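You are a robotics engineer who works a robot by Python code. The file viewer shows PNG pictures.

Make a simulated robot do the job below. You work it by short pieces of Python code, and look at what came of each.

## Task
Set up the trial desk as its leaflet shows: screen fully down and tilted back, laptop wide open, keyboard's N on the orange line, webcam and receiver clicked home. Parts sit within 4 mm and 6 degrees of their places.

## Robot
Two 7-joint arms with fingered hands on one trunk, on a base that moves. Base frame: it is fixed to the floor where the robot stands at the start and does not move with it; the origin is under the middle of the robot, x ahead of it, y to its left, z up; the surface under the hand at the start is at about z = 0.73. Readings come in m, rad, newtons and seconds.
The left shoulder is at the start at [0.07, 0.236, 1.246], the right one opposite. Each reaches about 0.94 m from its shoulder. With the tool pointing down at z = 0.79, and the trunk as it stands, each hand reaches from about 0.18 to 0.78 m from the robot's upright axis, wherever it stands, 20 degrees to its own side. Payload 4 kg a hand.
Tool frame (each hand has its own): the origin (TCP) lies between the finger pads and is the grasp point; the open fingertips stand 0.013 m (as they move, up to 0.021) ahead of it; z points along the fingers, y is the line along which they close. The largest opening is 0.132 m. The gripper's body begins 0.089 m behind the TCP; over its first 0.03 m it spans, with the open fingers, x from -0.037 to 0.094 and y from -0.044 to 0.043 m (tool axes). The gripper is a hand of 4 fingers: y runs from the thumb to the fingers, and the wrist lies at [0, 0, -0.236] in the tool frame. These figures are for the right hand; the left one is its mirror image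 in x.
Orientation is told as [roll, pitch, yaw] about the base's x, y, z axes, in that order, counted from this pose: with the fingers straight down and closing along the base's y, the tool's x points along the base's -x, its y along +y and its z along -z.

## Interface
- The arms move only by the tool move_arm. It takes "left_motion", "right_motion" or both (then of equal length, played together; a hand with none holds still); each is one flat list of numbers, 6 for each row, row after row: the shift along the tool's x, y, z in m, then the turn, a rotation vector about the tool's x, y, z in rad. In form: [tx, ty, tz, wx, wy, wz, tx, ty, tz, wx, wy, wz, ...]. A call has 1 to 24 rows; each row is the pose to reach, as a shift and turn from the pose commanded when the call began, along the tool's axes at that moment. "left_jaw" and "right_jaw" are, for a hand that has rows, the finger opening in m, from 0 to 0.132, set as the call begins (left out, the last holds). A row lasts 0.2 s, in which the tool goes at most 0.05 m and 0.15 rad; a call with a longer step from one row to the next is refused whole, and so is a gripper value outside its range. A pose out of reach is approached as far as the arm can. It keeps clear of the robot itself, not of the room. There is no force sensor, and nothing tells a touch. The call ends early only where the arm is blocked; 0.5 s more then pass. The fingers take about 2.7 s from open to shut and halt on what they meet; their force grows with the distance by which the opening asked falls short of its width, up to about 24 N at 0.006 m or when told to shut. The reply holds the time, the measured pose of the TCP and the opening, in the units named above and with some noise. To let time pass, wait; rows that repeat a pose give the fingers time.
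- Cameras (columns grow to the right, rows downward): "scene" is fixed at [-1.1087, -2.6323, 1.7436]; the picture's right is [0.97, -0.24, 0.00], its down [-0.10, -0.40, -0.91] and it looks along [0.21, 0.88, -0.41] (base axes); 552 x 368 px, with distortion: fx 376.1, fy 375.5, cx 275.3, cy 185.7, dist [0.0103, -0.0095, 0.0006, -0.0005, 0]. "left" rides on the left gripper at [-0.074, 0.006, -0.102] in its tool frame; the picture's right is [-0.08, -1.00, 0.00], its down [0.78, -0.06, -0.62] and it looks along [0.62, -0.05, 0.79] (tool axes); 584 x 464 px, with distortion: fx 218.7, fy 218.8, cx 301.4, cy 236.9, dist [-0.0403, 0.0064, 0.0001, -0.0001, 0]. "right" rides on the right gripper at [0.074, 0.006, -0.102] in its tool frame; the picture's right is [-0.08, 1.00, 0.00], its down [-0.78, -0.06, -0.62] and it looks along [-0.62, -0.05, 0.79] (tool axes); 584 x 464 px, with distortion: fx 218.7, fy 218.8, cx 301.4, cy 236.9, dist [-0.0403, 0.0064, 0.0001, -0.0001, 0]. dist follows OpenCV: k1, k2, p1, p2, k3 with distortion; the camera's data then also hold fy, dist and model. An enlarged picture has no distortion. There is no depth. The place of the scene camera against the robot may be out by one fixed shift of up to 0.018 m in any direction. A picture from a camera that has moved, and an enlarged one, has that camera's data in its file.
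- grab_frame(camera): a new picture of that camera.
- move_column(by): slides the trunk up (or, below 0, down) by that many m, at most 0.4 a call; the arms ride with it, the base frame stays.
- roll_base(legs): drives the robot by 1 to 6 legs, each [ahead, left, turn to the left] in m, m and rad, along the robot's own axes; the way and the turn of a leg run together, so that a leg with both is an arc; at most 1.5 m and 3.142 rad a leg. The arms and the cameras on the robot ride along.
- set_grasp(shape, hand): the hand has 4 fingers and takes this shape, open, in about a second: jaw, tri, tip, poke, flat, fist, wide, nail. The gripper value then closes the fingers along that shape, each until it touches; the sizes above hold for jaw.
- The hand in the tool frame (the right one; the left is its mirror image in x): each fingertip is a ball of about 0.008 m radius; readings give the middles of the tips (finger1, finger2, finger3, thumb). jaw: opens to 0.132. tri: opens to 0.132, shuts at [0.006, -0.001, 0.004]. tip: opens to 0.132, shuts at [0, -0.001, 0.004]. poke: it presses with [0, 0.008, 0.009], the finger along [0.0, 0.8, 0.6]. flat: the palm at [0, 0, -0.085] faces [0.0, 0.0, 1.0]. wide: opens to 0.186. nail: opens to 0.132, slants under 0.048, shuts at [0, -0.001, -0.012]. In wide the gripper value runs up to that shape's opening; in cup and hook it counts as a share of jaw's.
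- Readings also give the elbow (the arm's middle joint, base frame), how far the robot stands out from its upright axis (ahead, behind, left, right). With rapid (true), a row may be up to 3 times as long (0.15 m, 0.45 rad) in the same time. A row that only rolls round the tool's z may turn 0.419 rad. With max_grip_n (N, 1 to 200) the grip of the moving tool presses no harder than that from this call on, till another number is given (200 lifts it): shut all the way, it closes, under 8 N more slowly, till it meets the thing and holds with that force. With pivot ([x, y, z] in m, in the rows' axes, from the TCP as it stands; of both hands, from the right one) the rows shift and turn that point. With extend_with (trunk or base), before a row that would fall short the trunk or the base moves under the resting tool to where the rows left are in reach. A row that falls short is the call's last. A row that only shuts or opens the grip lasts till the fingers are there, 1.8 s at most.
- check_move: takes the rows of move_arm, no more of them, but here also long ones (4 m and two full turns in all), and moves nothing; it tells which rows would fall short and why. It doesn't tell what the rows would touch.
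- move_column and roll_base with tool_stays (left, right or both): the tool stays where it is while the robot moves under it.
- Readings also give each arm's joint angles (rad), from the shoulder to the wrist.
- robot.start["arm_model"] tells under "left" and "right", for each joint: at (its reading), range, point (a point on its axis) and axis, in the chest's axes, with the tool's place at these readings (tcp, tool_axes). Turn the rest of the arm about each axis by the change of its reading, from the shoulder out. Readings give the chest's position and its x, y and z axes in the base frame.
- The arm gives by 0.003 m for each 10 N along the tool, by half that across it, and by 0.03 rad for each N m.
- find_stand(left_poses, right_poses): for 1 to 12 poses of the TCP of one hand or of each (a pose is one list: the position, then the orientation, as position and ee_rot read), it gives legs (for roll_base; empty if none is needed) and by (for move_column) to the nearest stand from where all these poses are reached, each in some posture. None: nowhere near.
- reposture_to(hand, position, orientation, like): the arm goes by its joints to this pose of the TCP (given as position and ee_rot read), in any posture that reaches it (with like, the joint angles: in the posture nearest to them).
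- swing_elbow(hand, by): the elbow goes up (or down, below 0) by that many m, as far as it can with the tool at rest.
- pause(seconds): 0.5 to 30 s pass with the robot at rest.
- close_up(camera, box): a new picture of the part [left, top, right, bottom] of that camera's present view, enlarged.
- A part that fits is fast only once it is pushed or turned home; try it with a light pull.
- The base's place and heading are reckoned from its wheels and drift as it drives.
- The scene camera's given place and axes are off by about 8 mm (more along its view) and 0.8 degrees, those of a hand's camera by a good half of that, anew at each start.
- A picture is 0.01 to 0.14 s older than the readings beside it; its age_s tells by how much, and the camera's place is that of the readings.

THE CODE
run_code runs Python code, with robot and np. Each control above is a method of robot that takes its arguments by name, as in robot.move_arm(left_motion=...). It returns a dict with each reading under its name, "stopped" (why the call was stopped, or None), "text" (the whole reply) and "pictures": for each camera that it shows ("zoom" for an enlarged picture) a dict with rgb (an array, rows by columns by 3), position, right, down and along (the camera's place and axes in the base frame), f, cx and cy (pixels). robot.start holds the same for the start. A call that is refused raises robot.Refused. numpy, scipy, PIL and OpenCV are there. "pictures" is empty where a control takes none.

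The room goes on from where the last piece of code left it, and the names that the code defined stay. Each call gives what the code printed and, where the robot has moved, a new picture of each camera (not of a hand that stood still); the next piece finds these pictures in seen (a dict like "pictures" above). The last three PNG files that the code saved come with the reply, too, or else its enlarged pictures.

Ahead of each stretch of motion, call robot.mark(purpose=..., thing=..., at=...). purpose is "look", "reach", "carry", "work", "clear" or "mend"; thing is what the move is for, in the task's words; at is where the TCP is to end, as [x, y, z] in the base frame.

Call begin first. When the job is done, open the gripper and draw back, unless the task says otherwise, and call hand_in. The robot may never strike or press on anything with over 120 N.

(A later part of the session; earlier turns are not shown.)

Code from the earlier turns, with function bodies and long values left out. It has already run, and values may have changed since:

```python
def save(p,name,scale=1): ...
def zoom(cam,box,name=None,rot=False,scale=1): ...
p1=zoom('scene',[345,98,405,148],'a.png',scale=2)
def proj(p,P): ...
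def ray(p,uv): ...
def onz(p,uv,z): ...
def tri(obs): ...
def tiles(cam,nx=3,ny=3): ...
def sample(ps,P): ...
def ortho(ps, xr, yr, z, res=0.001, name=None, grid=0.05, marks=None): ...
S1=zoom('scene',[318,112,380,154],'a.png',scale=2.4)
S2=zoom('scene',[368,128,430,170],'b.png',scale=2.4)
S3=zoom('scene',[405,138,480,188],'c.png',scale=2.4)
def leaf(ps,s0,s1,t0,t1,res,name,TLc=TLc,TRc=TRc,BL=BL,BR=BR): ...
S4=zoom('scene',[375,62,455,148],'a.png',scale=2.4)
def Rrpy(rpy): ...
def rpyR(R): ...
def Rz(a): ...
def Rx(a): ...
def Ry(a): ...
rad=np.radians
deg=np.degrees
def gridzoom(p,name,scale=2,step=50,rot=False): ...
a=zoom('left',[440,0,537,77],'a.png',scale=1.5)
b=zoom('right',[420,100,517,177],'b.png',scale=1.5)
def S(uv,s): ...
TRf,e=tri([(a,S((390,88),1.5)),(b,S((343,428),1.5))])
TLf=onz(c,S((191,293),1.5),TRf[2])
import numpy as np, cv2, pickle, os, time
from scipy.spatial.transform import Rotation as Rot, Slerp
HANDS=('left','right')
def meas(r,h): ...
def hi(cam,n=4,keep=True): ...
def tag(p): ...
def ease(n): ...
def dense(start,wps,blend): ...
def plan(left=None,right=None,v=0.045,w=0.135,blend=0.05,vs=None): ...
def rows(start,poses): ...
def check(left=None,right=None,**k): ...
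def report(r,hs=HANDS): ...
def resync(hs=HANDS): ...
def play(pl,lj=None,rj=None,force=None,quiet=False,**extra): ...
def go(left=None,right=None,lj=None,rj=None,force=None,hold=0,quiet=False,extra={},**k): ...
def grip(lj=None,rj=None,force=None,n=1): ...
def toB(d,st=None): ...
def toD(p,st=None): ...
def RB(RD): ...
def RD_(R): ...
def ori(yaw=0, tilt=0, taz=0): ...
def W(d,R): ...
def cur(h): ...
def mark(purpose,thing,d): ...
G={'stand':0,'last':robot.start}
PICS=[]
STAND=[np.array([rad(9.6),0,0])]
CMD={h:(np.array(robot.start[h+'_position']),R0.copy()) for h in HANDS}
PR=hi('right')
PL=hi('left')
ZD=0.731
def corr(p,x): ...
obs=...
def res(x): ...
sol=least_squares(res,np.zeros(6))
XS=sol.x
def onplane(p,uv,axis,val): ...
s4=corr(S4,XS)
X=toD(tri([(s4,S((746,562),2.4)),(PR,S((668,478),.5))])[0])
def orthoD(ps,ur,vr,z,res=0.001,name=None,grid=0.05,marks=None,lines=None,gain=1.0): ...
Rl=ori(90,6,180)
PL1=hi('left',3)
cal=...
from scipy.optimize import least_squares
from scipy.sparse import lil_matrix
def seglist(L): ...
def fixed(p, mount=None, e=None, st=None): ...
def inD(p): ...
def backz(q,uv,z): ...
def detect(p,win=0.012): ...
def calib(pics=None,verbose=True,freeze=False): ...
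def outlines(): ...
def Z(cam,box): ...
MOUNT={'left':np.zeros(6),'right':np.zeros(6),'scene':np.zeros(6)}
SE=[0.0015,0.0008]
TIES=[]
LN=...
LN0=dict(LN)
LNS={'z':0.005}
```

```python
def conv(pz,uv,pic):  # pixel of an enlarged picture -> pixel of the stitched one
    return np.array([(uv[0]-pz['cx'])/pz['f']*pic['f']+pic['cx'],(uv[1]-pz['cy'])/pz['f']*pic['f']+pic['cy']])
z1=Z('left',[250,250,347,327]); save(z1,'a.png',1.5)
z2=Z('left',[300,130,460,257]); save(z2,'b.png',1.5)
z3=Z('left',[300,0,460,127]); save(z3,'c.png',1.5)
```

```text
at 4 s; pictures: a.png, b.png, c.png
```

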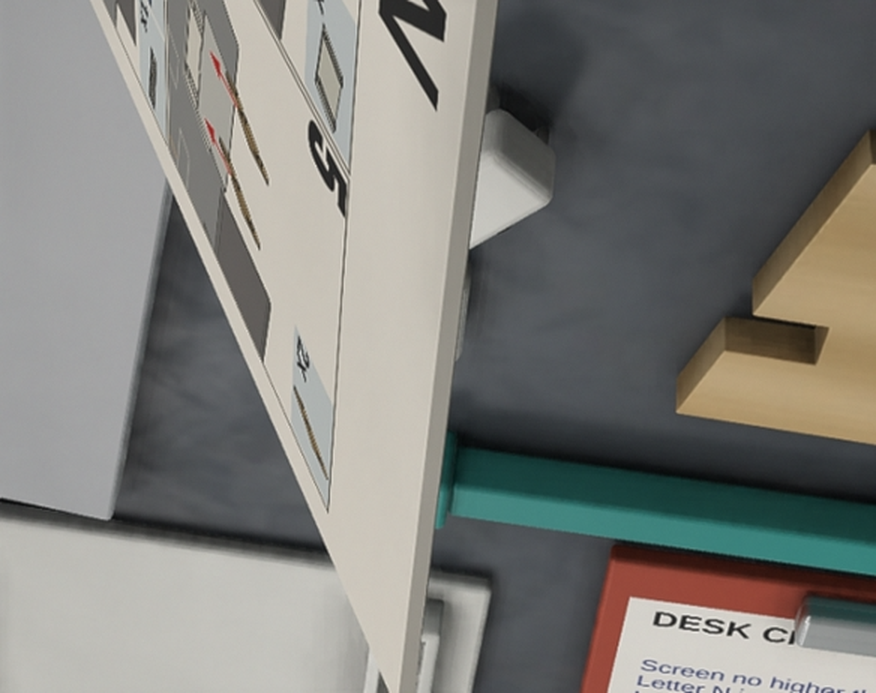

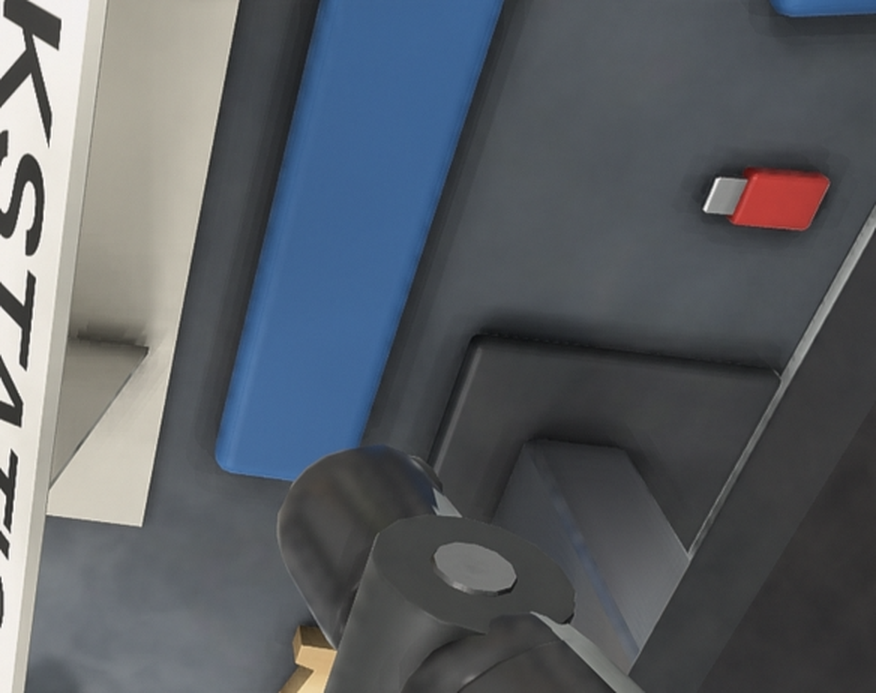

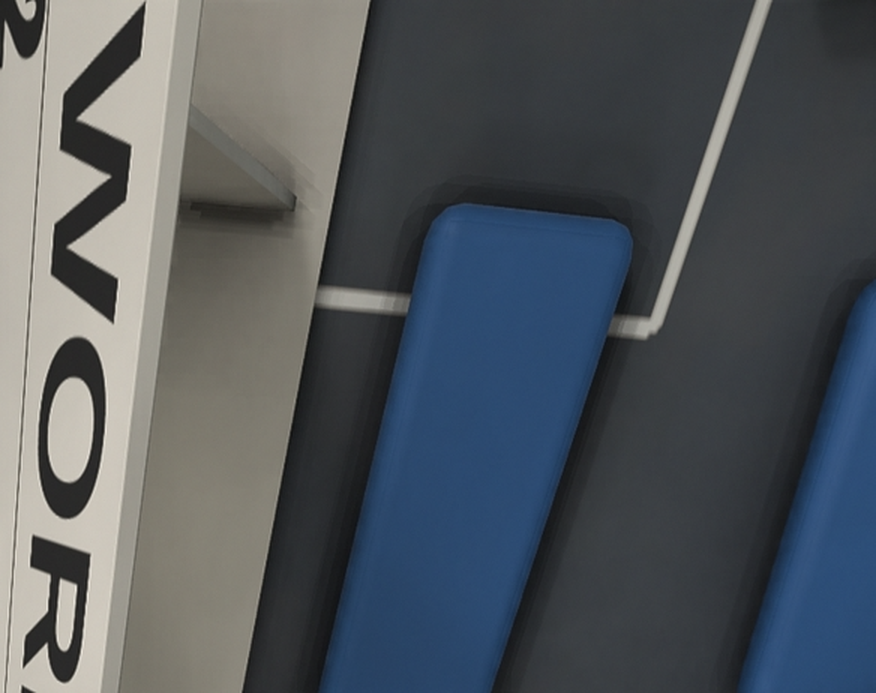

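```python
def tie(obs):
    X,e=tri([(fixed(p),uv) for p,uv in obs]); TIES.append(dict(obs=obs,X=X)); print('tie',X,np.round(np.array(e)*1000,1)); return TIES[-1]
T1=tie([(PL,conv(a,S((146,299),1.5),PL)),(PR,conv(b,S((331,265),1.5),PR)),(PL1,conv(z1,S((329,512),1.5),PL1))])
T2=tie([(PL,conv(a,S((390,88),1.5),PL)),(PR,conv(b,S((343,428),1.5),PR))])
calib(); print(T1['X'],T2['X'])
ue,ze=T2['X'][0],T2['X'][2]
zg=ze-0.017
ug=ue+0.0023-0.021*np.tan(rad(30))
print(ug,zg)
r=go(left=[W([ug+0.001,0.184,zg],Rl)],v=0.03,lj=0.05)
r=grip(lj=0.0,force=20)
print(r['left_fingertips'])
z1=Z('left',[200,120,400,280]); save(z1,'a.png',1.5)
```

```text
tie [ 0.5473 -0.0203  0.9684] [0.3 0.4 0.3]
tie [ 0.5626 -0.0299  0.9947] [0.4 0.4]
 pic 0 right st 0 n 18 rms 0.15 e [ 0.1  0.1 -0.2 -0.1 -0.1  0. ]
 pic 1 left st 0 n 43 rms 0.13 e [-0.1  0.2 -0.2 -0.1  0.  -0.5]
 pic 2 left st 0 n 15 rms 0.17 e [ 0.  -0.2  0.4  0.2  0.1  0.4]
mountL [-3.6  6.4  0.1  2.9 -0.  -0.2] +- [1.8 2.8 3.2 1.  1.7 2.3]
mountR [ 1.3 -0.9  2.6 -2.  -1.  -2.2] +- [3.  4.4 3.6 2.3 2.1 2.7]
z 0.7318 +- 0.0033 stand [169.4   0.   -0. ] +- [3.9 0.1 0.1]
[ 0.5472 -0.0206  0.9685] [ 0.5625 -0.03    0.9944]
0.5526826872703864 0.9774029091025819
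left t=5.2 desk=[0.5523 0.1849 0.9783] err_mm=[-1.5  0.6  0.9] err_mrad=[-1.  2. -6.] grip=0.0518 j=[-0.91  2.5   0.71  1.8  -1.08  0.5  -0.37] elbow=[0.38 0.37 1.41]
left t=7.9 desk=[0.5528 0.1838 0.9794] err_mm=[-0.8 -0.4  2. ] err_mrad=[-0.  8. -3.] grip=0.0024 j=[-0.91  2.5   0.71  1.8  -1.08  0.51 -0.38] elbow=[0.38 0.37 1.41]
[[-0.0225, 0.0066, 0.005], [0.0004, 0.0062, 0.005], [0.0232, 0.0068, 0.0051], [-0.0005, -0.01, 0.0027]]
at 8 s; pictures: scene, left, a.png
```

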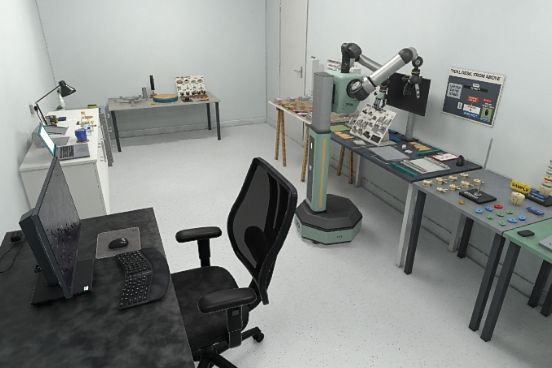

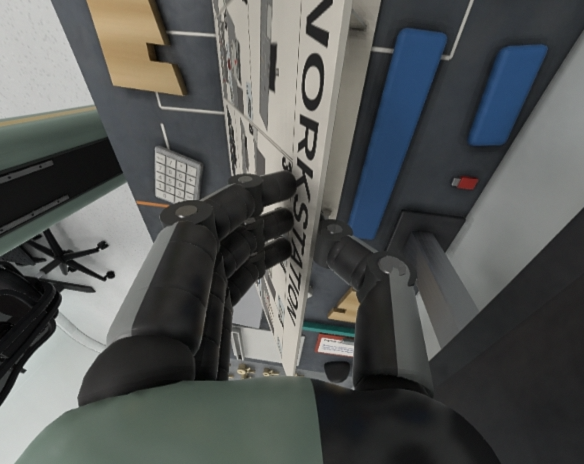

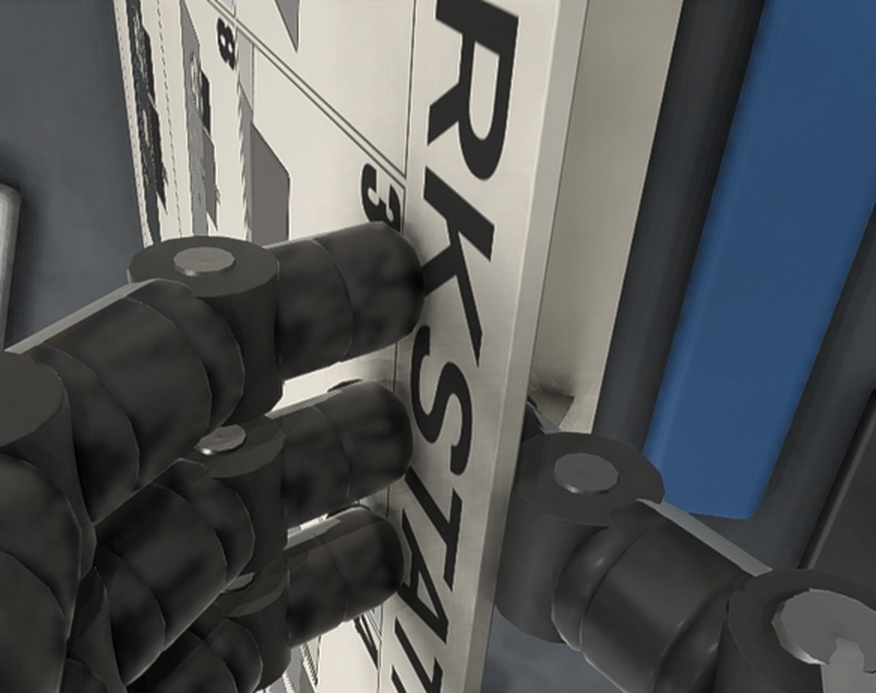

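```python
sA=Z('scene',[345,90,415,150])
mark('carry','leaflet',[0.41,-0.18,1.0])
p,R=cur('left')
r=go(left=[W(p+[0,0,0.012],R)],v=0.01)
print(r['left_fingertips'])
sB=Z('scene',[345,90,415,150])
save(np.hstack([sA['rgb'],sB['rgb']]),'a.png',1.4)
z1=Z('left',[200,120,400,280]); save(z1,'b.png',1.5)
```

```text
left t=8.7 desk=[0.5512 0.1828 0.9904] err_mm=[-2.2 -1.6  1. ] err_mrad=[-1.  4. -3.] grip=0.0020 j=[-0.88  2.51  0.71  1.8  -1.09  0.53 -0.38] elbow=[0.38 0.37 1.41]
[[-0.0225, 0.0066, 0.005], [0.0004, 0.0062, 0.005], [0.0232, 0.0068, 0.0051], [-0.0005, -0.01, 0.0027]]
at 9 s; pictures: scene, left, a.png, b.png
```

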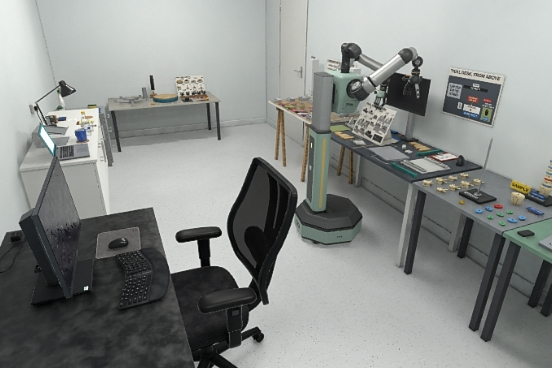

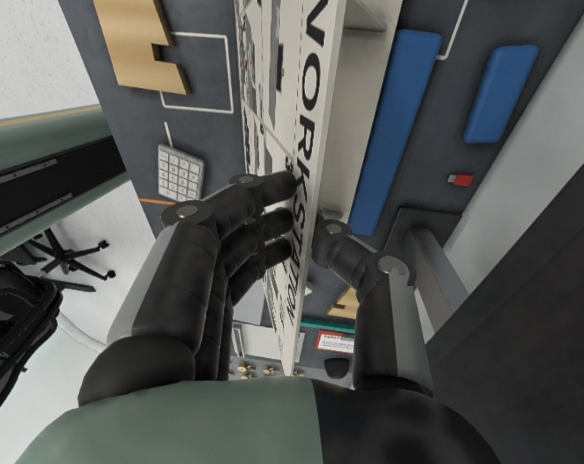

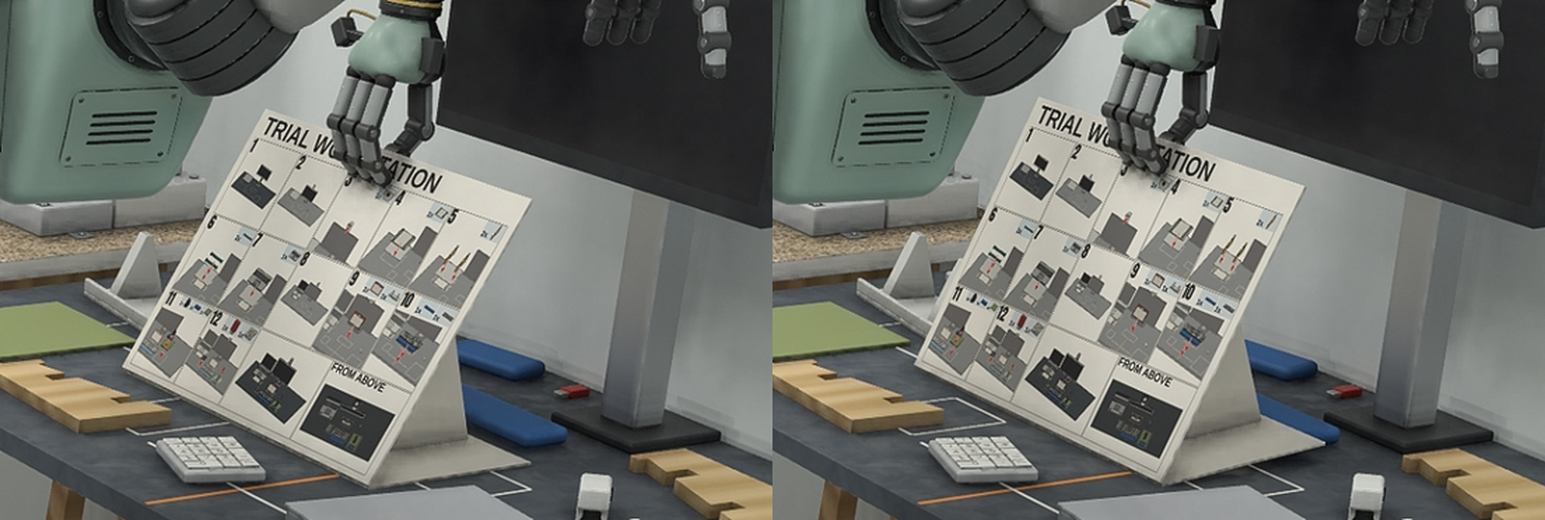

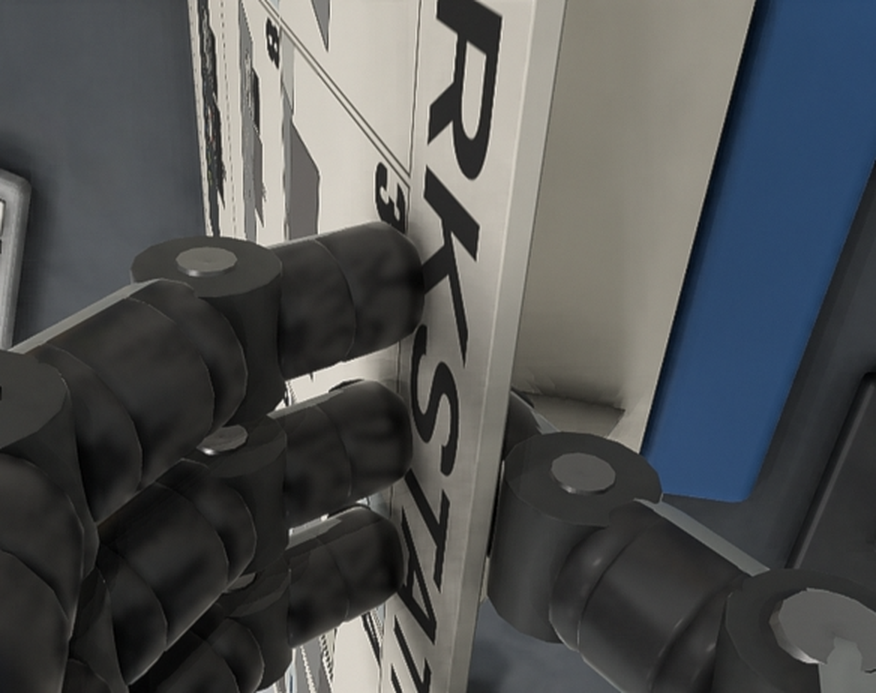

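```python
L=[W([0.50,0.184,1.045],Rl),W([0.42,0.12,1.075],Rl),W([0.345,-0.175,1.065],Rl)]
Rr=[W([0.48,-0.40,1.18],ori(20)),W([0.46,-0.50,1.17],ori(40)),W([0.45,-0.56,1.16],ori(55))]
check(left=L,right=Rr)
r=go(left=L,right=Rr,v=0.035)
sB=Z('scene',[350,80,460,180]); save(sB,'a.png',2)
```

```text
check(16 rows): left hand would fall short: row 10, 11, 12, 13, 14, 15, 16 (row 10: joint 2, 5 at its end (1 is at the shoulder); short by 0.013 m and 0.0 rad; another posture of the arm reaches the last pose; with extend_with the robot looks for a place from which the rows are in reach)
right hand would fall short: row 9, 10, 11, 12, 13, 14, 15, 16 (row 9: joint 3, 5 at its end (1 is at the shoulder); short by 0.007 m and 0.017 rad; another posture of the arm reaches the last pose; with extend_with the robot looks for a place from which the rows are in reach)
left fingertips at the last pose, as now bent (base frame): [[0.358, -0.093, 1.062], [0.362, -0.115, 1.062], [0.366, -0.138, 1.062], [0.379, -0.113, 1.062]]
right fingertips at the last pose, as now bent (base frame): [[0.46, -0.467, 1.156], [0.47, -0.446, 1.156], [0.48, -0.426, 1.156], [0.605, -0.51, 1.157]]
left t=12.1 desk=[0.4042 0.0585 1.0758] err_mm=[ 19.  240.1  10.8] err_mrad=[ 1.  4. -3.] grip=0.0009 j=[-0.87  2.56  1.23  2.2  -1.26  0.61  0.19] elbow=[0.37 0.34 1.44]
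right t=12.1 desk=[ 0.4584 -0.5044  1.1684] err_mm=[-1.1 56.2  8.4] err_mrad=[   6.  -10. -241.] grip=0.1320 j=[ 2.6   0.7  -2.58  1.48 -1.44  0.72 -0.45] elbow=[ 0.16 -0.48  1.47]
at 12 s; pictures: scene, right, left, a.png
```

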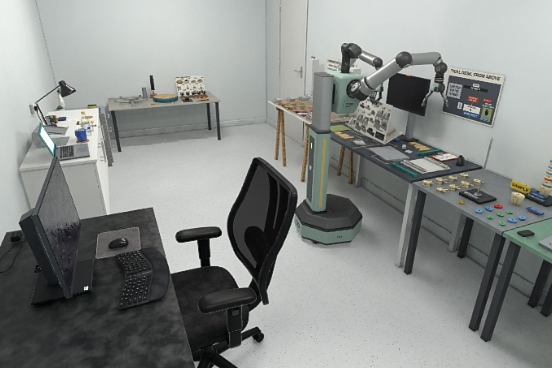

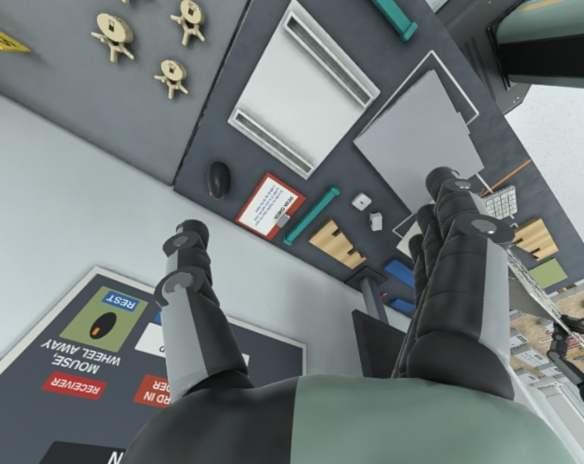

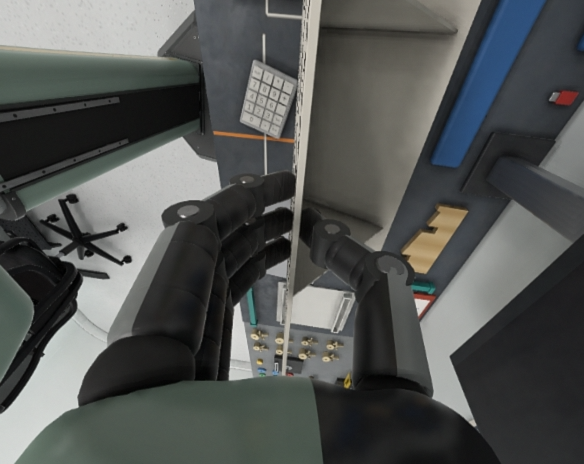

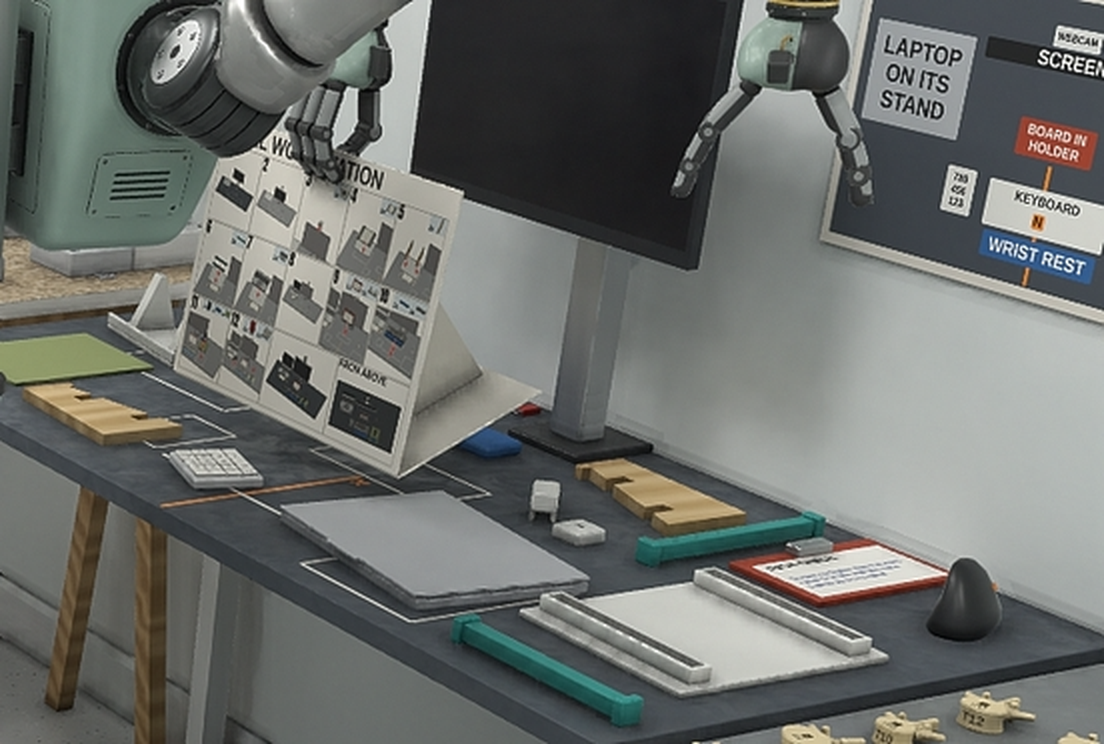

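```python
resync()
kin=r'''
AM=robot.start['arm_model']
def fkc(h,q,jac=False):
    m=AM[h]; Rm=np.eye(3); t=np.zeros(3); pts=[]; axs=[]
    for i in range(7):
        a=np.array(m['axis'][i]); a=a/np.linalg.norm(a); p=np.array(m['point'][i])
        pts.append(Rm@p+t); axs.append(Rm@a)
        Ri=cv2.Rodrigues(a*(q[i]-m['at'][i]))[0]; t=t+Rm@(p-Ri@p); Rm=Rm@Ri
    P=Rm@np.array(m['tcp'])+t; Rt=Rm@np.array(m['tool_axes']).T
    if jac:
        A=np.array(axs); J=np.vstack([np.cross(A,P-np.array(pts)).T,A.T]); return P,Rt,np.array(pts),J
    return P,Rt,np.array(pts)
def chest(r=None):
    r=r or G['last']; return np.array(r['chest position']),np.array(r['chest axes']).T
def ik(h,P,R,q0,ch=None,it=60,center=0.0):
    c,A=ch or chest(); Pc=A.T@(P-c); Rc=A.T@R; rg=np.array(AM[h]['range']); q=np.clip(np.array(q0,float),rg[:,0],rg[:,1])
    for k in range(it):
        p,Rt,pts,J=fkc(h,q,True); e=np.concatenate([Pc-p,cv2.Rodrigues(Rc@Rt.T)[0].ravel()*0.3]); J=J.copy(); J[3:]*=0.3
        if np.linalg.norm(e)<1e-4 and (center==0 or k>25): break
        free=np.ones(7,bool)
        for _ in range(3):
            Jf=J*free; Ji=Jf.T@np.linalg.inv(Jf@Jf.T+1e-4*np.eye(6)); dq=Ji@e
            if center and k<it-15:
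                z=(q-rg.mean(1))/(np.ptp(rg,axis=1)/2); dq+=(np.eye(7)-Ji@Jf)@(-center*z**5*free)
            bad=((q+dq<rg[:,0])|(q+dq>rg[:,1]))&free&((q-rg[:,0]<1e-3)|(rg[:,1]-q<1e-3))
            if not bad.any(): break
            free&=~bad
        dq*=min(1,0.4/max(1e-9,np.abs(dq).max())); q=np.clip(q+dq,rg[:,0],rg[:,1])
    p,Rt,pts=fkc(h,q); e=np.linalg.norm(np.concatenate([Pc-p,cv2.Rodrigues(Rc@Rt.T)[0].ravel()*0.3]))
    return q,e,pts@A.T+c,float(np.minimum(q-rg[:,0],rg[:,1]-q).min())
def postures(h,P,R,ch=None,n=30,seed=0,show=True):
    rg=np.array(AM[h]['range']); rs=np.random.RandomState(seed); out=[]
    for i in range(n):
        q,e,pts,mg=ik(h,P,R,rg[:,0]+np.ptp(rg,axis=1)*(0.1+0.8*rs.rand(7)),ch,center=0.5)
        if e<1e-3 and all(np.abs(q-o[0]).max()>0.35 for o in out): out.append((q,pts,mg))
    out.sort(key=lambda o:-o[2])
    if show:
        for q,pts,mg in out[:5]: print('  ',np.round(q,2),'margin %.2f'%mg,'elbow',np.round(toD(pts[3]),2),'j5',np.round(toD(pts[4]),2))
    return out
def chest_at(u,v,z,yaw=0): return toB([u,v,z]),RB(Rz(rad(yaw)))
def go(left=None,right=None,lj=None,rj=None,force=None,hold=0,quiet=False,extra={},nocheck=False,**k):
    if not nocheck:
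        r=check(left,right,show=False,**k)
        if 'fall short' in r['text']: print(r['text']); raise RuntimeError('not in reach; nothing moved')
    pl=plan(left,right,**k)
    for h in pl: pl[h]+= [pl[h][-1]]*hold
    r=play(pl,lj,rj,force,quiet,**extra)
    for h in pl:
        if np.linalg.norm(meas(r,h)[0]-CMD[h][0])>0.012: print('FAR FROM AIM',h,r['text'][:300]); raise RuntimeError('far from aim')
    return r
def check(left=None,right=None,show=True,**k):
    pl=plan(left,right,**k); kw={}
    for h in pl:
        ps=pl[h]; st=int(np.ceil(len(ps)/24)); ps=ps[::-1][::st][::-1]
        kw[h+'_motion']=rows(CMD[h],ps)
    r=robot.check_move(**kw)
    if show: print('check(%d rows):'%len(next(iter(pl.values()))),[l for l in r['text'].split('\n') if 'fingertips' not in l])
    return r
'''
open('kin.py','w').write(kin); exec(kin)
r=G['last']; print(r['text'][:300]); print(r['chest position'],r['trunk travel left (down, up)'])
for h in HANDS:
    P,Rt,pts=fkc(h,r[h+'_joint angles']); c_,A=chest(); print(A@P+c_,r[h+'_position'])
for zc in (1.25,1.40):
    for h,d,R in (('left',[0.41,-0.175,1.0],Rl),('left',[0.55,0.5,0.75],ori(180)),('right',[0.57,-0.165,0.76],ori(0))):
        print(zc,h,d); postures(h,*W(d,R),ch=(np.array([0.003,0,zc]),np.eye(3)))
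```

```text
t: 12.1
left_position: [0.3886, 0.1258, 1.0758]
left_ee_rot: [0.108, -0.002, 1.737]
left_grip_width: 0.0009
left_shape: jaw
left_fingertips: [[-0.0225, 0.0066, 0.005], [0.0004, 0.0062, 0.005], [0.0232, 0.0068, 0.0051], [0.0001, -0.0085, 0.0029]]
left_joint angles: [-0.871, 2.557, 1.234, 2.197, -1.26
[0.0038, -0.0013, 1.2449] [-0.725, 0.215]
[0.3858 0.1248 1.0765] [0.3886, 0.1258, 1.0758]
[ 0.533  -0.4209  1.1693] [0.5369, -0.4199, 1.1684]
1.25 left [0.41, -0.175, 1.0]
   [ 2.04 -0.1  -1.93  1.6  -1.11  0.55  0.32] margin 0.30 elbow [0.4  0.11 1.4 ] j5 [ 0.4  -0.16  1.31]
1.25 left [0.55, 0.5, 0.75]
   [ 1.08  1.21 -1.51  1.19 -1.14 -0.01  0.14] margin 0.32 elbow [0.29 0.51 1.18] j5 [0.55 0.5  1.06]
   [ 1.38  0.21  1.98  1.19  1.16 -0.03  1.89] margin 0.31 elbow [0.45 0.26 1.18] j5 [0.55 0.5  1.06]
   [ 0.37  0.25  0.87  1.32 -0.61 -1.79 -1.68] margin 0.22 elbow [0.26 0.3  0.95] j5 [0.47 0.49 0.97]
   [ 0.43  0.46  0.23  1.05  1.47 -1.87  3.  ] margin 0.00 elbow [0.29 0.35 0.98] j5 [0.56 0.43 0.96]
1.25 right [0.57, -0.165, 0.76]
   [ 1.41  0.14 -1.92  1.07 -1.17  0.04  0.79] margin 0.30 elbow [ 0.36 -0.32  1.18] j5 [ 0.57 -0.16  1.07]
   [ 0.47 -0.14 -0.33  1.28  0.17 -1.77 -1.55] margin 0.24 elbow [ 0.22 -0.22  0.96] j5 [ 0.49 -0.17  0.98]
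   [ 0.47 -0.17 -0.19  1.27 -0.32 -1.77 -1.18] margin 0.24 elbow [ 0.22 -0.21  0.96] j5 [ 0.5  -0.19  0.98]
1.4 left [0.41, -0.175, 1.0]
   [ 1.64 -0.12 -1.96  1.46 -1.16  0.22  0.19] margin 0.28 elbow [0.43 0.09 1.41] j5 [ 0.43 -0.17  1.31]
1.4 left [0.55, 0.5, 0.75]
   [ 0.32  0.42  0.58  0.79 -0.5  -1.26 -1.61] margin 0.75 elbow [0.26 0.35 1.11] j5 [0.48 0.5  1.01]
   [ 0.88  0.86 -1.65  0.64 -0.84  0.19  0.04] margin 0.61 elbow [0.34 0.43 1.24] j5 [0.55 0.49 1.06]
   [ 0.42  0.65  0.11  0.57 -0.94 -0.9  -0.99] margin 0.52 elbow [0.28 0.41 1.16] j5 [0.5  0.53 1.04]
   [ 0.97  0.39  1.99  0.49  1.01 -0.12  2.35] margin 0.45 elbow [0.38 0.33 1.22] j5 [0.56 0.49 1.06]
   [ 0.55  0.74 -0.4   0.47 -1.03 -0.54 -0.69] margin 0.43 elbow [0.31 0.42 1.19] j5 [0.52 0.53 1.05]
1.4 right [0.57, -0.165, 0.76]
   [ 0.72 -0.05 -0.55  0.53 -0.73 -1.08 -0.61] margin 0.35 elbow [ 0.28 -0.25  1.16] j5 [ 0.53 -0.22  1.03]
   [ 0.54 -0.14 -0.3   0.74 -0.15 -1.3  -1.27] margin 0.26 elbow [ 0.24 -0.22  1.12] j5 [ 0.5  -0.19  1.02]
   [ 1.07 -0.2  -2.24  0.3  -0.91  0.32  0.6 ] margin 0.20 elbow [ 0.33 -0.2   1.22] j5 [ 0.56 -0.14  1.07]
   [ 1.09 -0.4   2.08  0.43  0.83  0.36  2.68] margin 0.00 elbow [ 0.33 -0.18  1.23] j5 [ 0.56 -0.19  1.07]
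at 12 s; pictures: none, as the robot has not moved
```

```python
def track(h,wps,ch=None,q0=None,start=None,center=0.3,show=True,n=8):
    q=np.array(G['last'][h+'_joint angles'] if q0 is None else q0); st=start or CMD[h]; P,RR=dense(st,wps,0.0); worst=0; mm=9; out=[]
    for i in range(0,len(P),100//n if 100%n==0 else 10):
        q,e,pts,mg=ik(h,P[i],RR[i],q,ch,it=30,center=center*0.3); worst=max(worst,e); mm=min(mm,mg); out.append((q,pts))
    if show: print('  worst %.4f minmargin %.2f'%(worst,mm),np.round(q,2),'elbow',np.round(toD(pts[3]),2),'j5',np.round(toD(pts[4]),2))
    return out
wp=[W([0.36,-0.175,1.065],Rl),W([0.41,-0.175,0.998],Rl)]
for dv in (0,-0.1,-0.2):
  for zc in (1.245,1.35,1.45):
    print(dv,zc); track('left',wp,ch=(toB([0.003,dv,zc]),np.eye(3)),start=(CMD['left'][0]+toB([0,dv,0]),CMD['left'][1]))
PR2=hi('right',4); print(len(detect(PR2))); PL2=hi('left',3); print(len(detect(PL2)))
calib(verbose=2)
orthoD(PR2,(0.15,0.9),(-0.75,0.3),LN['z'],0.0008,'a.png',0.1,lines=outlines());
```

```text
0 1.245
  worst 0.1602 minmargin 0.00 [-1.15  2.57  1.31  2.17 -0.97  0.3   0.3 ] elbow [0.42 0.33 1.36] j5 [0.41 0.06 1.31]
0 1.35
  worst 0.1932 minmargin 0.00 [-1.15  2.57  1.12  2.32 -0.83 -0.01  0.33] elbow [0.42 0.34 1.46] j5 [0.39 0.07 1.36]
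0 1.45
  worst 0.2469 minmargin 0.00 [-1.15  2.57  0.71  2.03 -0.39  0.23 -0.12] elbow [0.42 0.34 1.55] j5 [0.48 0.13 1.38]
-0.1 1.245
  worst 0.0960 minmargin 0.00 [-1.15  2.57  1.31  2.17 -1.12  0.34  0.26] elbow [0.42 0.23 1.36] j5 [ 0.41 -0.04  1.31]
-0.1 1.35
  worst 0.1142 minmargin 0.00 [-1.15  2.57  1.02  2.2  -0.86  0.16  0.2 ] elbow [0.42 0.24 1.46] j5 [ 0.42 -0.02  1.34]
-0.1 1.45
  worst 0.1581 minmargin 0.00 [-1.15  2.57  0.77  2.21 -0.64  0.04  0.09] elbow [0.42 0.24 1.55] j5 [0.43 0.02 1.38]
-0.2 1.245
  worst 0.0186 minmargin 0.00 [-1.15  2.57  1.3   2.17 -1.27  0.36  0.2 ] elbow [0.42 0.13 1.36] j5 [ 0.41 -0.14  1.31]
-0.2 1.35
  worst 0.0461 minmargin 0.00 [-1.15  2.57  0.96  2.2  -0.95  0.16  0.15] elbow [0.42 0.14 1.46] j5 [ 0.43 -0.11  1.33]
-0.2 1.45
  worst 0.0939 minmargin 0.00 [-1.15  2.57  0.66  2.19 -0.66  0.02  0.03] elbow [0.42 0.14 1.55] j5 [ 0.43 -0.06  1.36]
36
14
 pic 0 right st 0 n 18 rms 0.17 e [ 0.3  0.2 -0.2 -0.2  0.  -0.1]
 pic 1 left st 0 n 43 rms 0.17 e [ 0.1  0.5 -1.1 -0.2  0.  -0.3]
 pic 2 left st 0 n 15 rms 0.16 e [-0.   0.4 -0.5 -0.4 -0.1  0. ]
 pic 3 right st 0 n 36 rms 0.14 e [-0.  -0.3 -0.3  0.1 -0.2  0.2]
 pic 4 left st 0 n 14 rms 0.44 e [ 0.5 -0.8  1.7  0.7  0.3  0.2]
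mountL [-3.5  5.   2.8  3.6  0.7 -0.6] +- [1.7 1.8 2.2 0.9 1.6 2.2]
mountR [ 0.8 -4.5  5.4 -4.6 -1.7 -4.5] +- [1.8 2.3 2.  1.5 1.8 2.4]
z 0.7299 +- 0.0026 stand [165.1  -0.   -0. ] +- [2.3 0.1 0.1]
{'standu0': 0.4647, 'standu1': 0.7014, 'standv0': 0.287, 'standv1': 0.545, 'numu0': 0.3086, 'numu1': 0.422, 'numv0': 0.1975, 'numv1': 0.2862, 'holdu0': 0.469, 'holdu1': 0.5577, 'holdv0': -0.0865, 'holdv1': 0.128, 'padu0': 0.2303, 'padu1': 0.45, 'padv0': -0.3703, 'padv1': -0.1916, 'kb': 0.3036, 'orange': 0.018, 'z': 0.7299}
at 12 s; pictures: a.png
```

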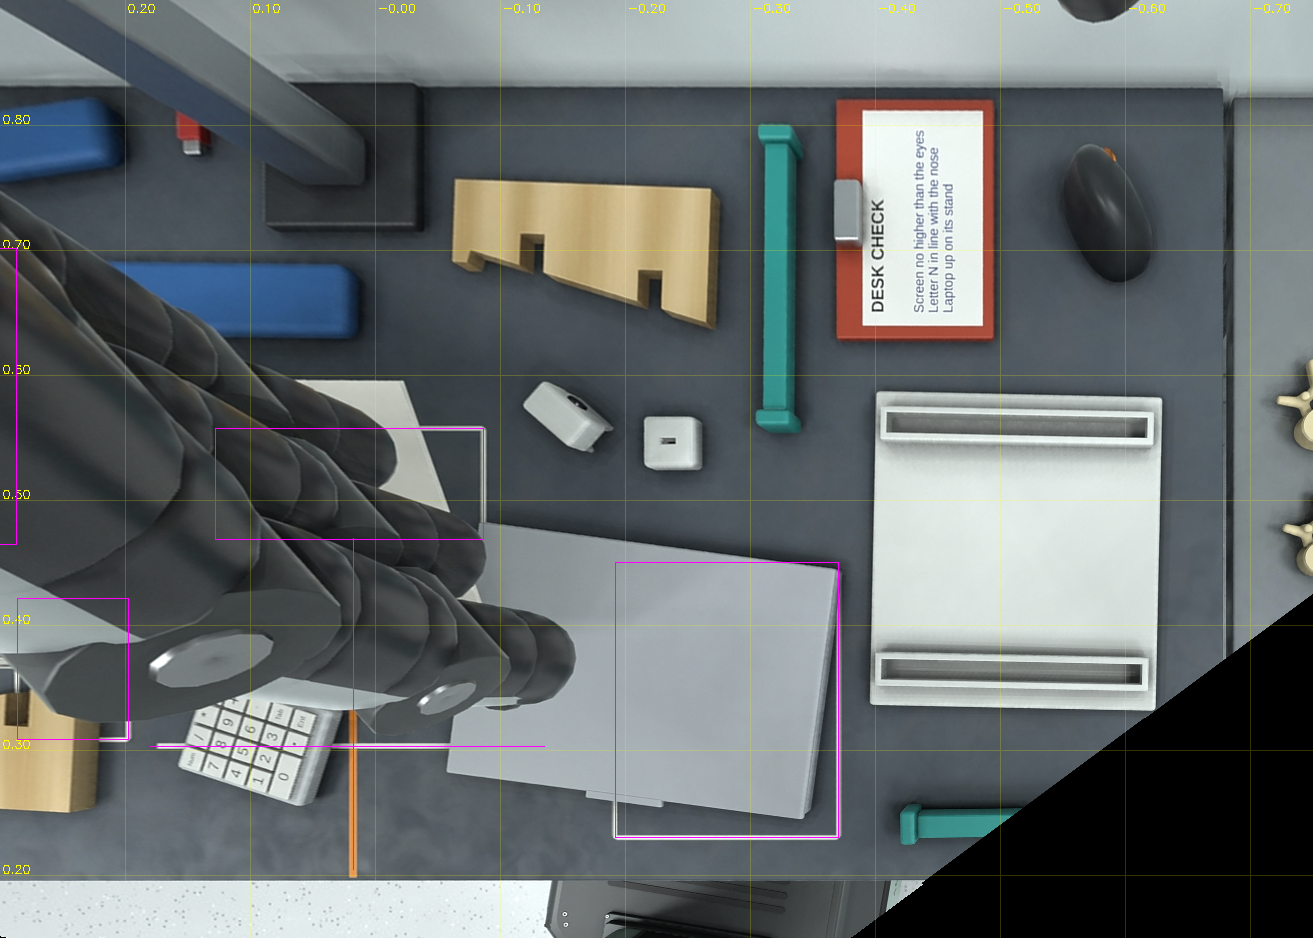

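```python
def roll(du,dv,dyaw=0,**k):
    x,y,hd=G['last']['robot x, y, heading']; d=Rz(-hd)@RB(np.eye(3))@np.array([du,dv,0]); a=rad(dyaw)
    # a leg with a turn is an arc: undo that so that the end point is the one asked
    if abs(a)>1e-4:
        V=np.array([[np.sin(a),-(1-np.cos(a))],[1-np.cos(a),np.sin(a)]])/a; d[:2]=np.linalg.solve(V,d[:2])
    r=robot.roll_base(legs=[[float(d[0]),float(d[1]),float(a)]],**k)
    G['last']=r; STAND.append(STAND[G['stand']].copy()); G['stand']=len(STAND)-1
    resync(); report(r); b=r['robot x, y, heading']; print('base',toD([b[0],b[1],0]),deg(b[2]-STAND[-1][0])); return r
def base(): b=G['last']['robot x, y, heading']; return toD([b[0],b[1],0])[:2],deg(b[2]-STAND[G['stand']][0])
r=roll(-0.075,-0.27)
PL3=hi('left',3); print(len(detect(PL3))); calib()
sB=Z('scene',[370,90,470,180]); save(sB,'a.png',2)
```

```text
left t=14.6 desk=[ 0.3293 -0.2124  1.0764] err_mm=[0. 0. 0.] err_mrad=[0. 0. 0.] grip=0.0008 j=[-0.87  2.56  1.23  2.2  -1.26  0.61  0.19] elbow=[0.3  0.08 1.44]
right t=14.6 desk=[ 0.3853 -0.7721  1.1672] err_mm=[0. 0. 0.] err_mrad=[0. 0. 0.] grip=0.1320 j=[ 2.6   0.7  -2.58  1.48 -1.44  0.72 -0.45] elbow=[ 0.08 -0.75  1.47]
base [-0.0738 -0.27    0.    ] -9.400727841954998
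11
 pic 3 right st 0 n 36 rms 0.15 e [-0.1 -0.4 -0.1  0.1 -0.2  0.1]
 pic 4 left st 0 n 14 rms 0.43 e [ 0.5 -0.9  1.7  0.7  0.2  0.1]
 pic 5 left st 1 n 11 rms 0.15 e [ 0.  -0.2 -0.   0.   0.   0.4]
mountL [-3.2  5.1  2.8  3.7  0.8 -0.8] +- [1.6 1.8 2.2 0.9 1.6 2.1]
mountR [ 1.1 -4.2  5.7 -4.9 -1.7 -4.2] +- [1.7 2.3 2.  1.5 1.8 2.4]
z 0.7297 +- 0.0026 stand [167.9   0.4  -2.5] +- [3.  1.5 1.6]
at 15 s; pictures: scene, right, left, a.png
```

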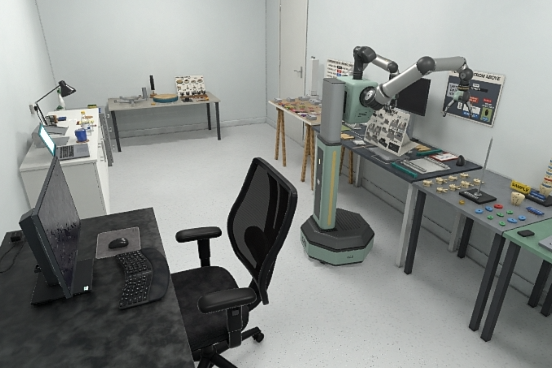

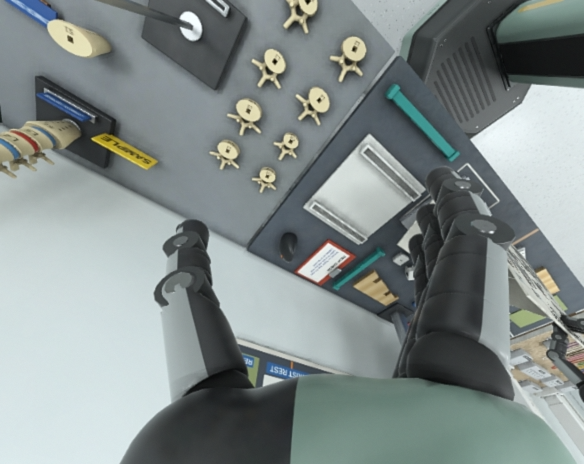

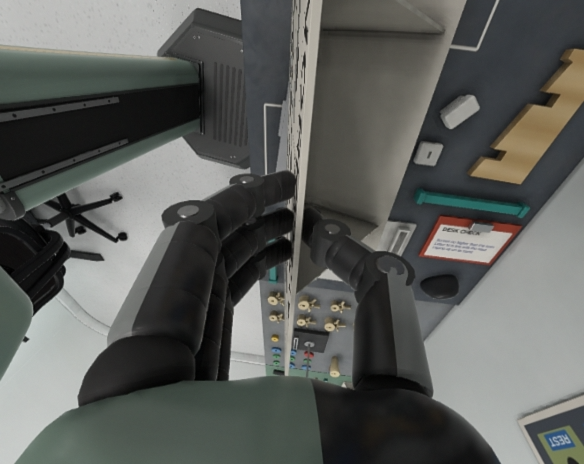

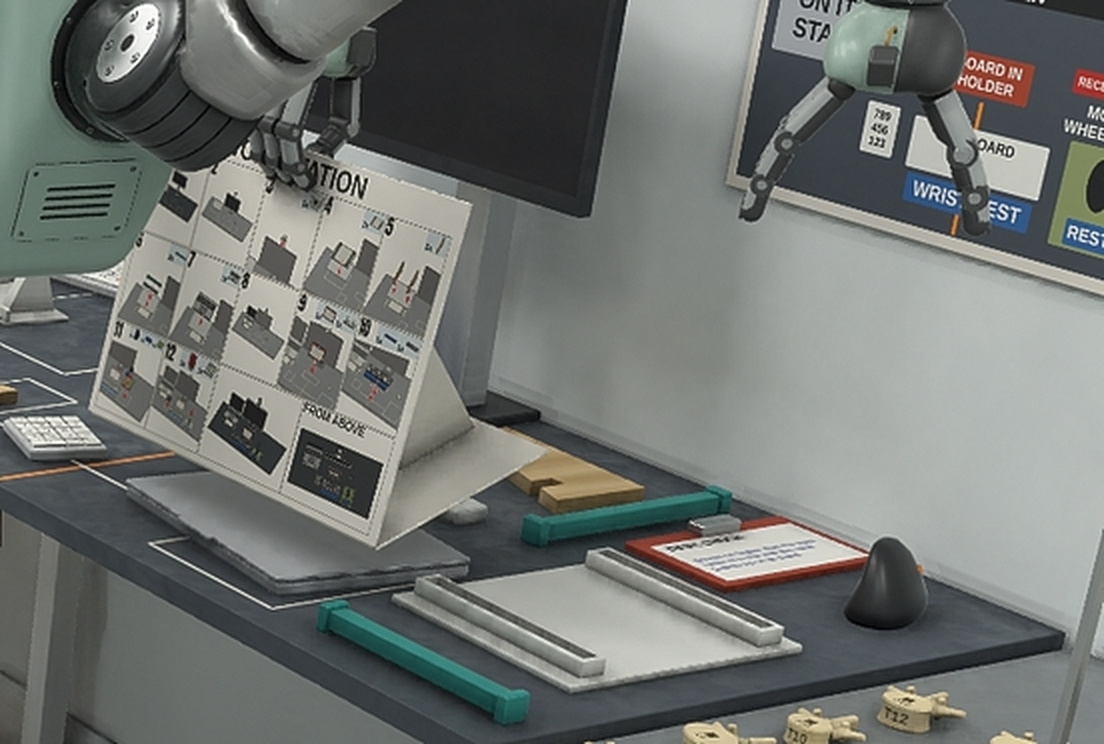

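```python
q=fixed(dict(seen['left'],cam='left',stand=G['stand'],raw={k:seen['left'][k] for k in ('position','right','down','along')}))
print(onz(q,(288,120),0.795),toD(G['last']['left_position']))
uf=0.283; zf=0.7475; vv=-0.165
L=[W([uf+0.278*np.sin(rad(a_))+0.0005,vv,zf+0.278*np.cos(rad(a_))+0.005+dz],Rl) for a_,dz in ((5,0.012),(6,0),(12,-0.001),(18,-0.001),(24,-0.001),(29.2,0.0))]
r=go(left=L,v=0.02,blend=0.01)
sB=Z('scene',[370,90,470,180]); save(sB,'a.png',2)
```

```text
[ 0.2839 -0.2023  0.795 ] [ 0.3287 -0.2108  1.0764]
left t=17.3 desk=[ 0.4194 -0.1635  0.9975] err_mm=[0.  1.6 2.3] err_mrad=[-3.  5. -5.] grip=0.0011 j=[-0.97  2.54  0.96  1.96 -1.17  0.47 -0.12] elbow=[0.31 0.08 1.4 ]
at 17 s; pictures: scene, left, a.png
```

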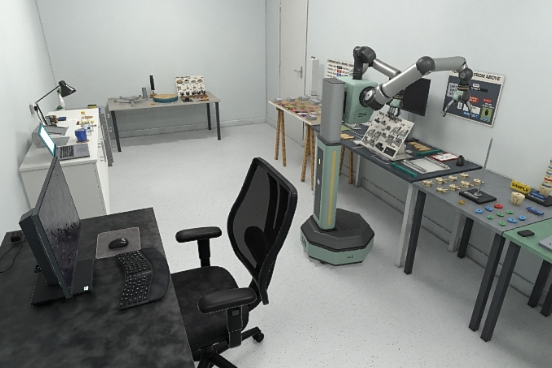

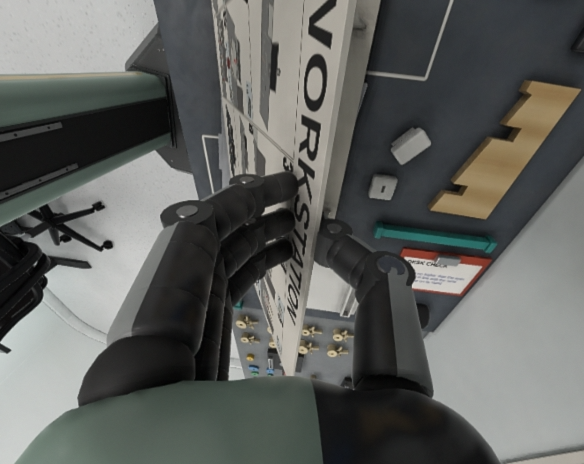

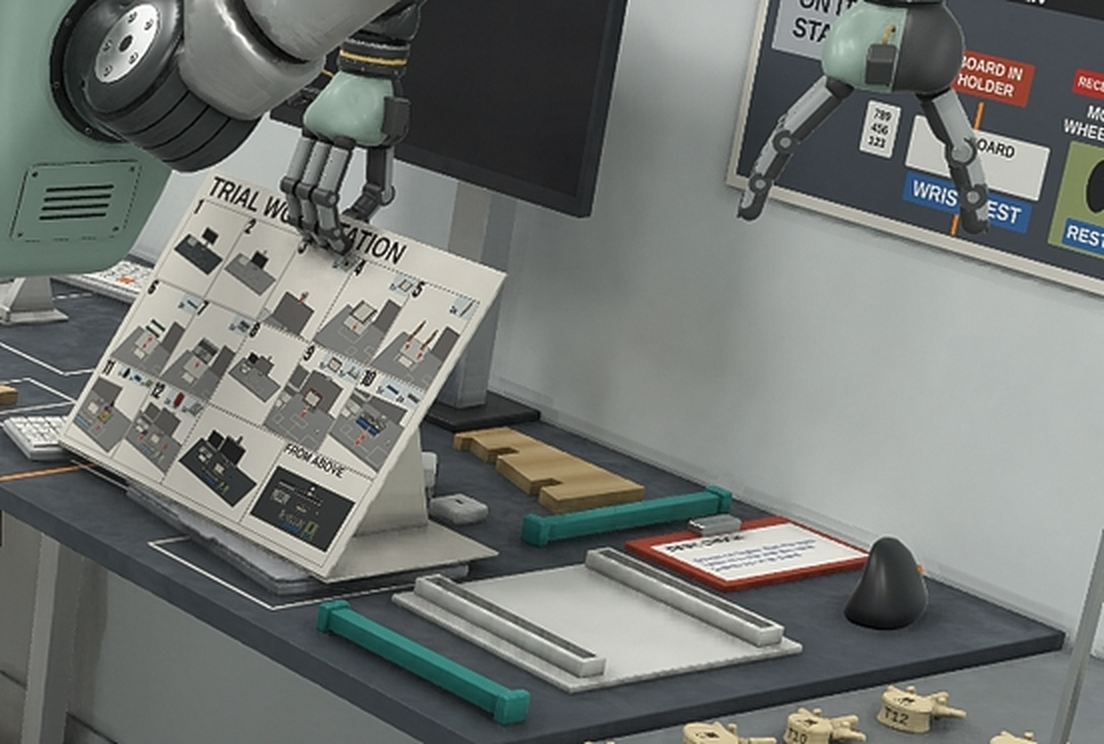

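```python
mark('clear','leaflet',[0.41,-0.15,1.12])
grip(lj=0.05)
L=[W([0.423,-0.163,1.04],Rl),W([0.41,-0.14,1.11],Rl)]
Rr=[W([0.36,-0.73,1.14],ori(45,10,0)),W([0.33,-0.68,1.10],ori(50,20,0))]
r=go(left=L,right=Rr)
b,hd=base()
ch=chest_at(0.083,0.10,1.246)
for d,R in (([0.53,0.40,1.08],ori(0,45,0)),([0.795,0.137,0.74],ori(0,45,0)),([0.782,0.255,0.74],ori(0,45,0)),([0.73,0.52,0.745],ori(100)),([0.73,0.52,0.745],ori(-80)),([0.41,0.655,0.745],ori(180))):
    print(d); postures('left',*W(d,R),ch=ch)
```

```text
left t=19.1 desk=[ 0.4196 -0.163   0.9932] err_mm=[ 0.1  2.1 -2. ] err_mrad=[-3. -1. -2.] grip=0.0491 j=[-0.97  2.54  0.96  1.97 -1.16  0.45 -0.12] elbow=[0.32 0.08 1.4 ]
left t=20.9 desk=[ 0.4077 -0.1376  1.1109] err_mm=[-2.7  1.9  0.9] err_mrad=[-3. -1. -2.] grip=0.0499 j=[-0.7   2.5   0.96  1.97 -1.31  0.71 -0.22] elbow=[0.26 0.1  1.46]
right t=20.9 desk=[ 0.3291 -0.681   1.102 ] err_mm=[-0.7 -1.1  2. ] err_mrad=[ 2. -3. -4.] grip=0.1320 j=[ 2.64  1.22 -2.26  2.25 -1.38  0.21 -0.06] elbow=[-0.02 -0.84  1.36]
[0.53, 0.4, 1.08]
[0.795, 0.137, 0.74]
   [ 1.26  0.17 -2.01  1.15 -0.49 -0.73 -2.34] margin 0.56 elbow [0.48 0.37 1.13] j5 [0.61 0.17 0.98]
   [ 0.43 -0.02 -0.65  1.17  0.35 -0.87  1.91] margin 0.38 elbow [0.32 0.31 0.94] j5 [0.55 0.16 0.9 ]
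[0.782, 0.255, 0.74]
   [ 0.28  0.12 -0.39  1.39  0.14 -0.88  1.86] margin 0.52 elbow [0.27 0.36 0.92] j5 [0.54 0.27 0.9 ]
   [ 1.3   0.47 -2.08  1.38 -0.32 -0.71 -2.46] margin 0.49 elbow [0.46 0.47 1.15] j5 [0.6  0.29 0.97]
[0.73, 0.52, 0.745]
   [ 0.92  0.11  0.33  0.54  1.02 -1.34  2.03] margin 0.45 elbow [0.44 0.38 1.06] j5 [0.71 0.45 1.  ]
   [ 0.91  0.41 -0.05  0.47 -1.08 -1.25 -2.21] margin 0.39 elbow [0.42 0.47 1.08] j5 [0.68 0.57 1.01]
   [ 1.33  0.42 -2.04  0.42 -1.11  0.4  -1.25] margin 0.35 elbow [0.47 0.45 1.16] j5 [0.73 0.49 1.05]
   [1.34 0.19 2.16 0.39 1.13 0.39 1.01] margin 0.34 elbow [0.47 0.43 1.15] j5 [0.71 0.54 1.05]
[0.73, 0.52, 0.745]
   [ 0.83  0.35  0.14  0.6  -0.95 -1.41  0.76] margin 0.51 elbow [0.41 0.46 1.05] j5 [0.67 0.56 0.99]
   [ 0.7   0.24  0.28  0.84 -0.44 -1.58  0.25] margin 0.43 elbow [0.39 0.43 1.01] j5 [0.65 0.53 0.98]
   [ 0.94  0.1   0.36  0.51  1.05 -1.31 -1.15] margin 0.42 elbow [0.45 0.38 1.07] j5 [0.71 0.45 1.  ]
   [ 1.32  0.41 -2.    0.38 -1.13  0.38  1.85] margin 0.33 elbow [0.47 0.45 1.15] j5 [0.73 0.49 1.05]
[0.41, 0.655, 0.745]
   [ 0.58  1.54 -1.19  1.72 -0.97 -0.11  0.14] margin 0.50 elbow [0.18 0.68 1.22] j5 [0.41 0.66 1.06]
   [-0.15  1.51 -0.42  1.71 -1.02 -0.13  0.11] margin 0.45 elbow [0.17 0.68 1.21] j5 [0.41 0.67 1.06]
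   [ 1.44  0.15  2.07  1.7   1.11 -0.19  1.3 ] margin 0.36 elbow [0.48 0.42 1.19] j5 [0.42 0.66 1.06]
   [-0.85  1.8  -0.01  1.75 -0.69  0.01  0.29] margin 0.30 elbow [0.23 0.67 1.28] j5 [0.41 0.65 1.06]
   [ 0.19 -0.    1.12  1.77 -0.57 -1.9  -2.13] margin 0.10 elbow [0.23 0.36 0.91] j5 [0.35 0.62 0.96]
at 21 s; pictures: scene, right, left
```

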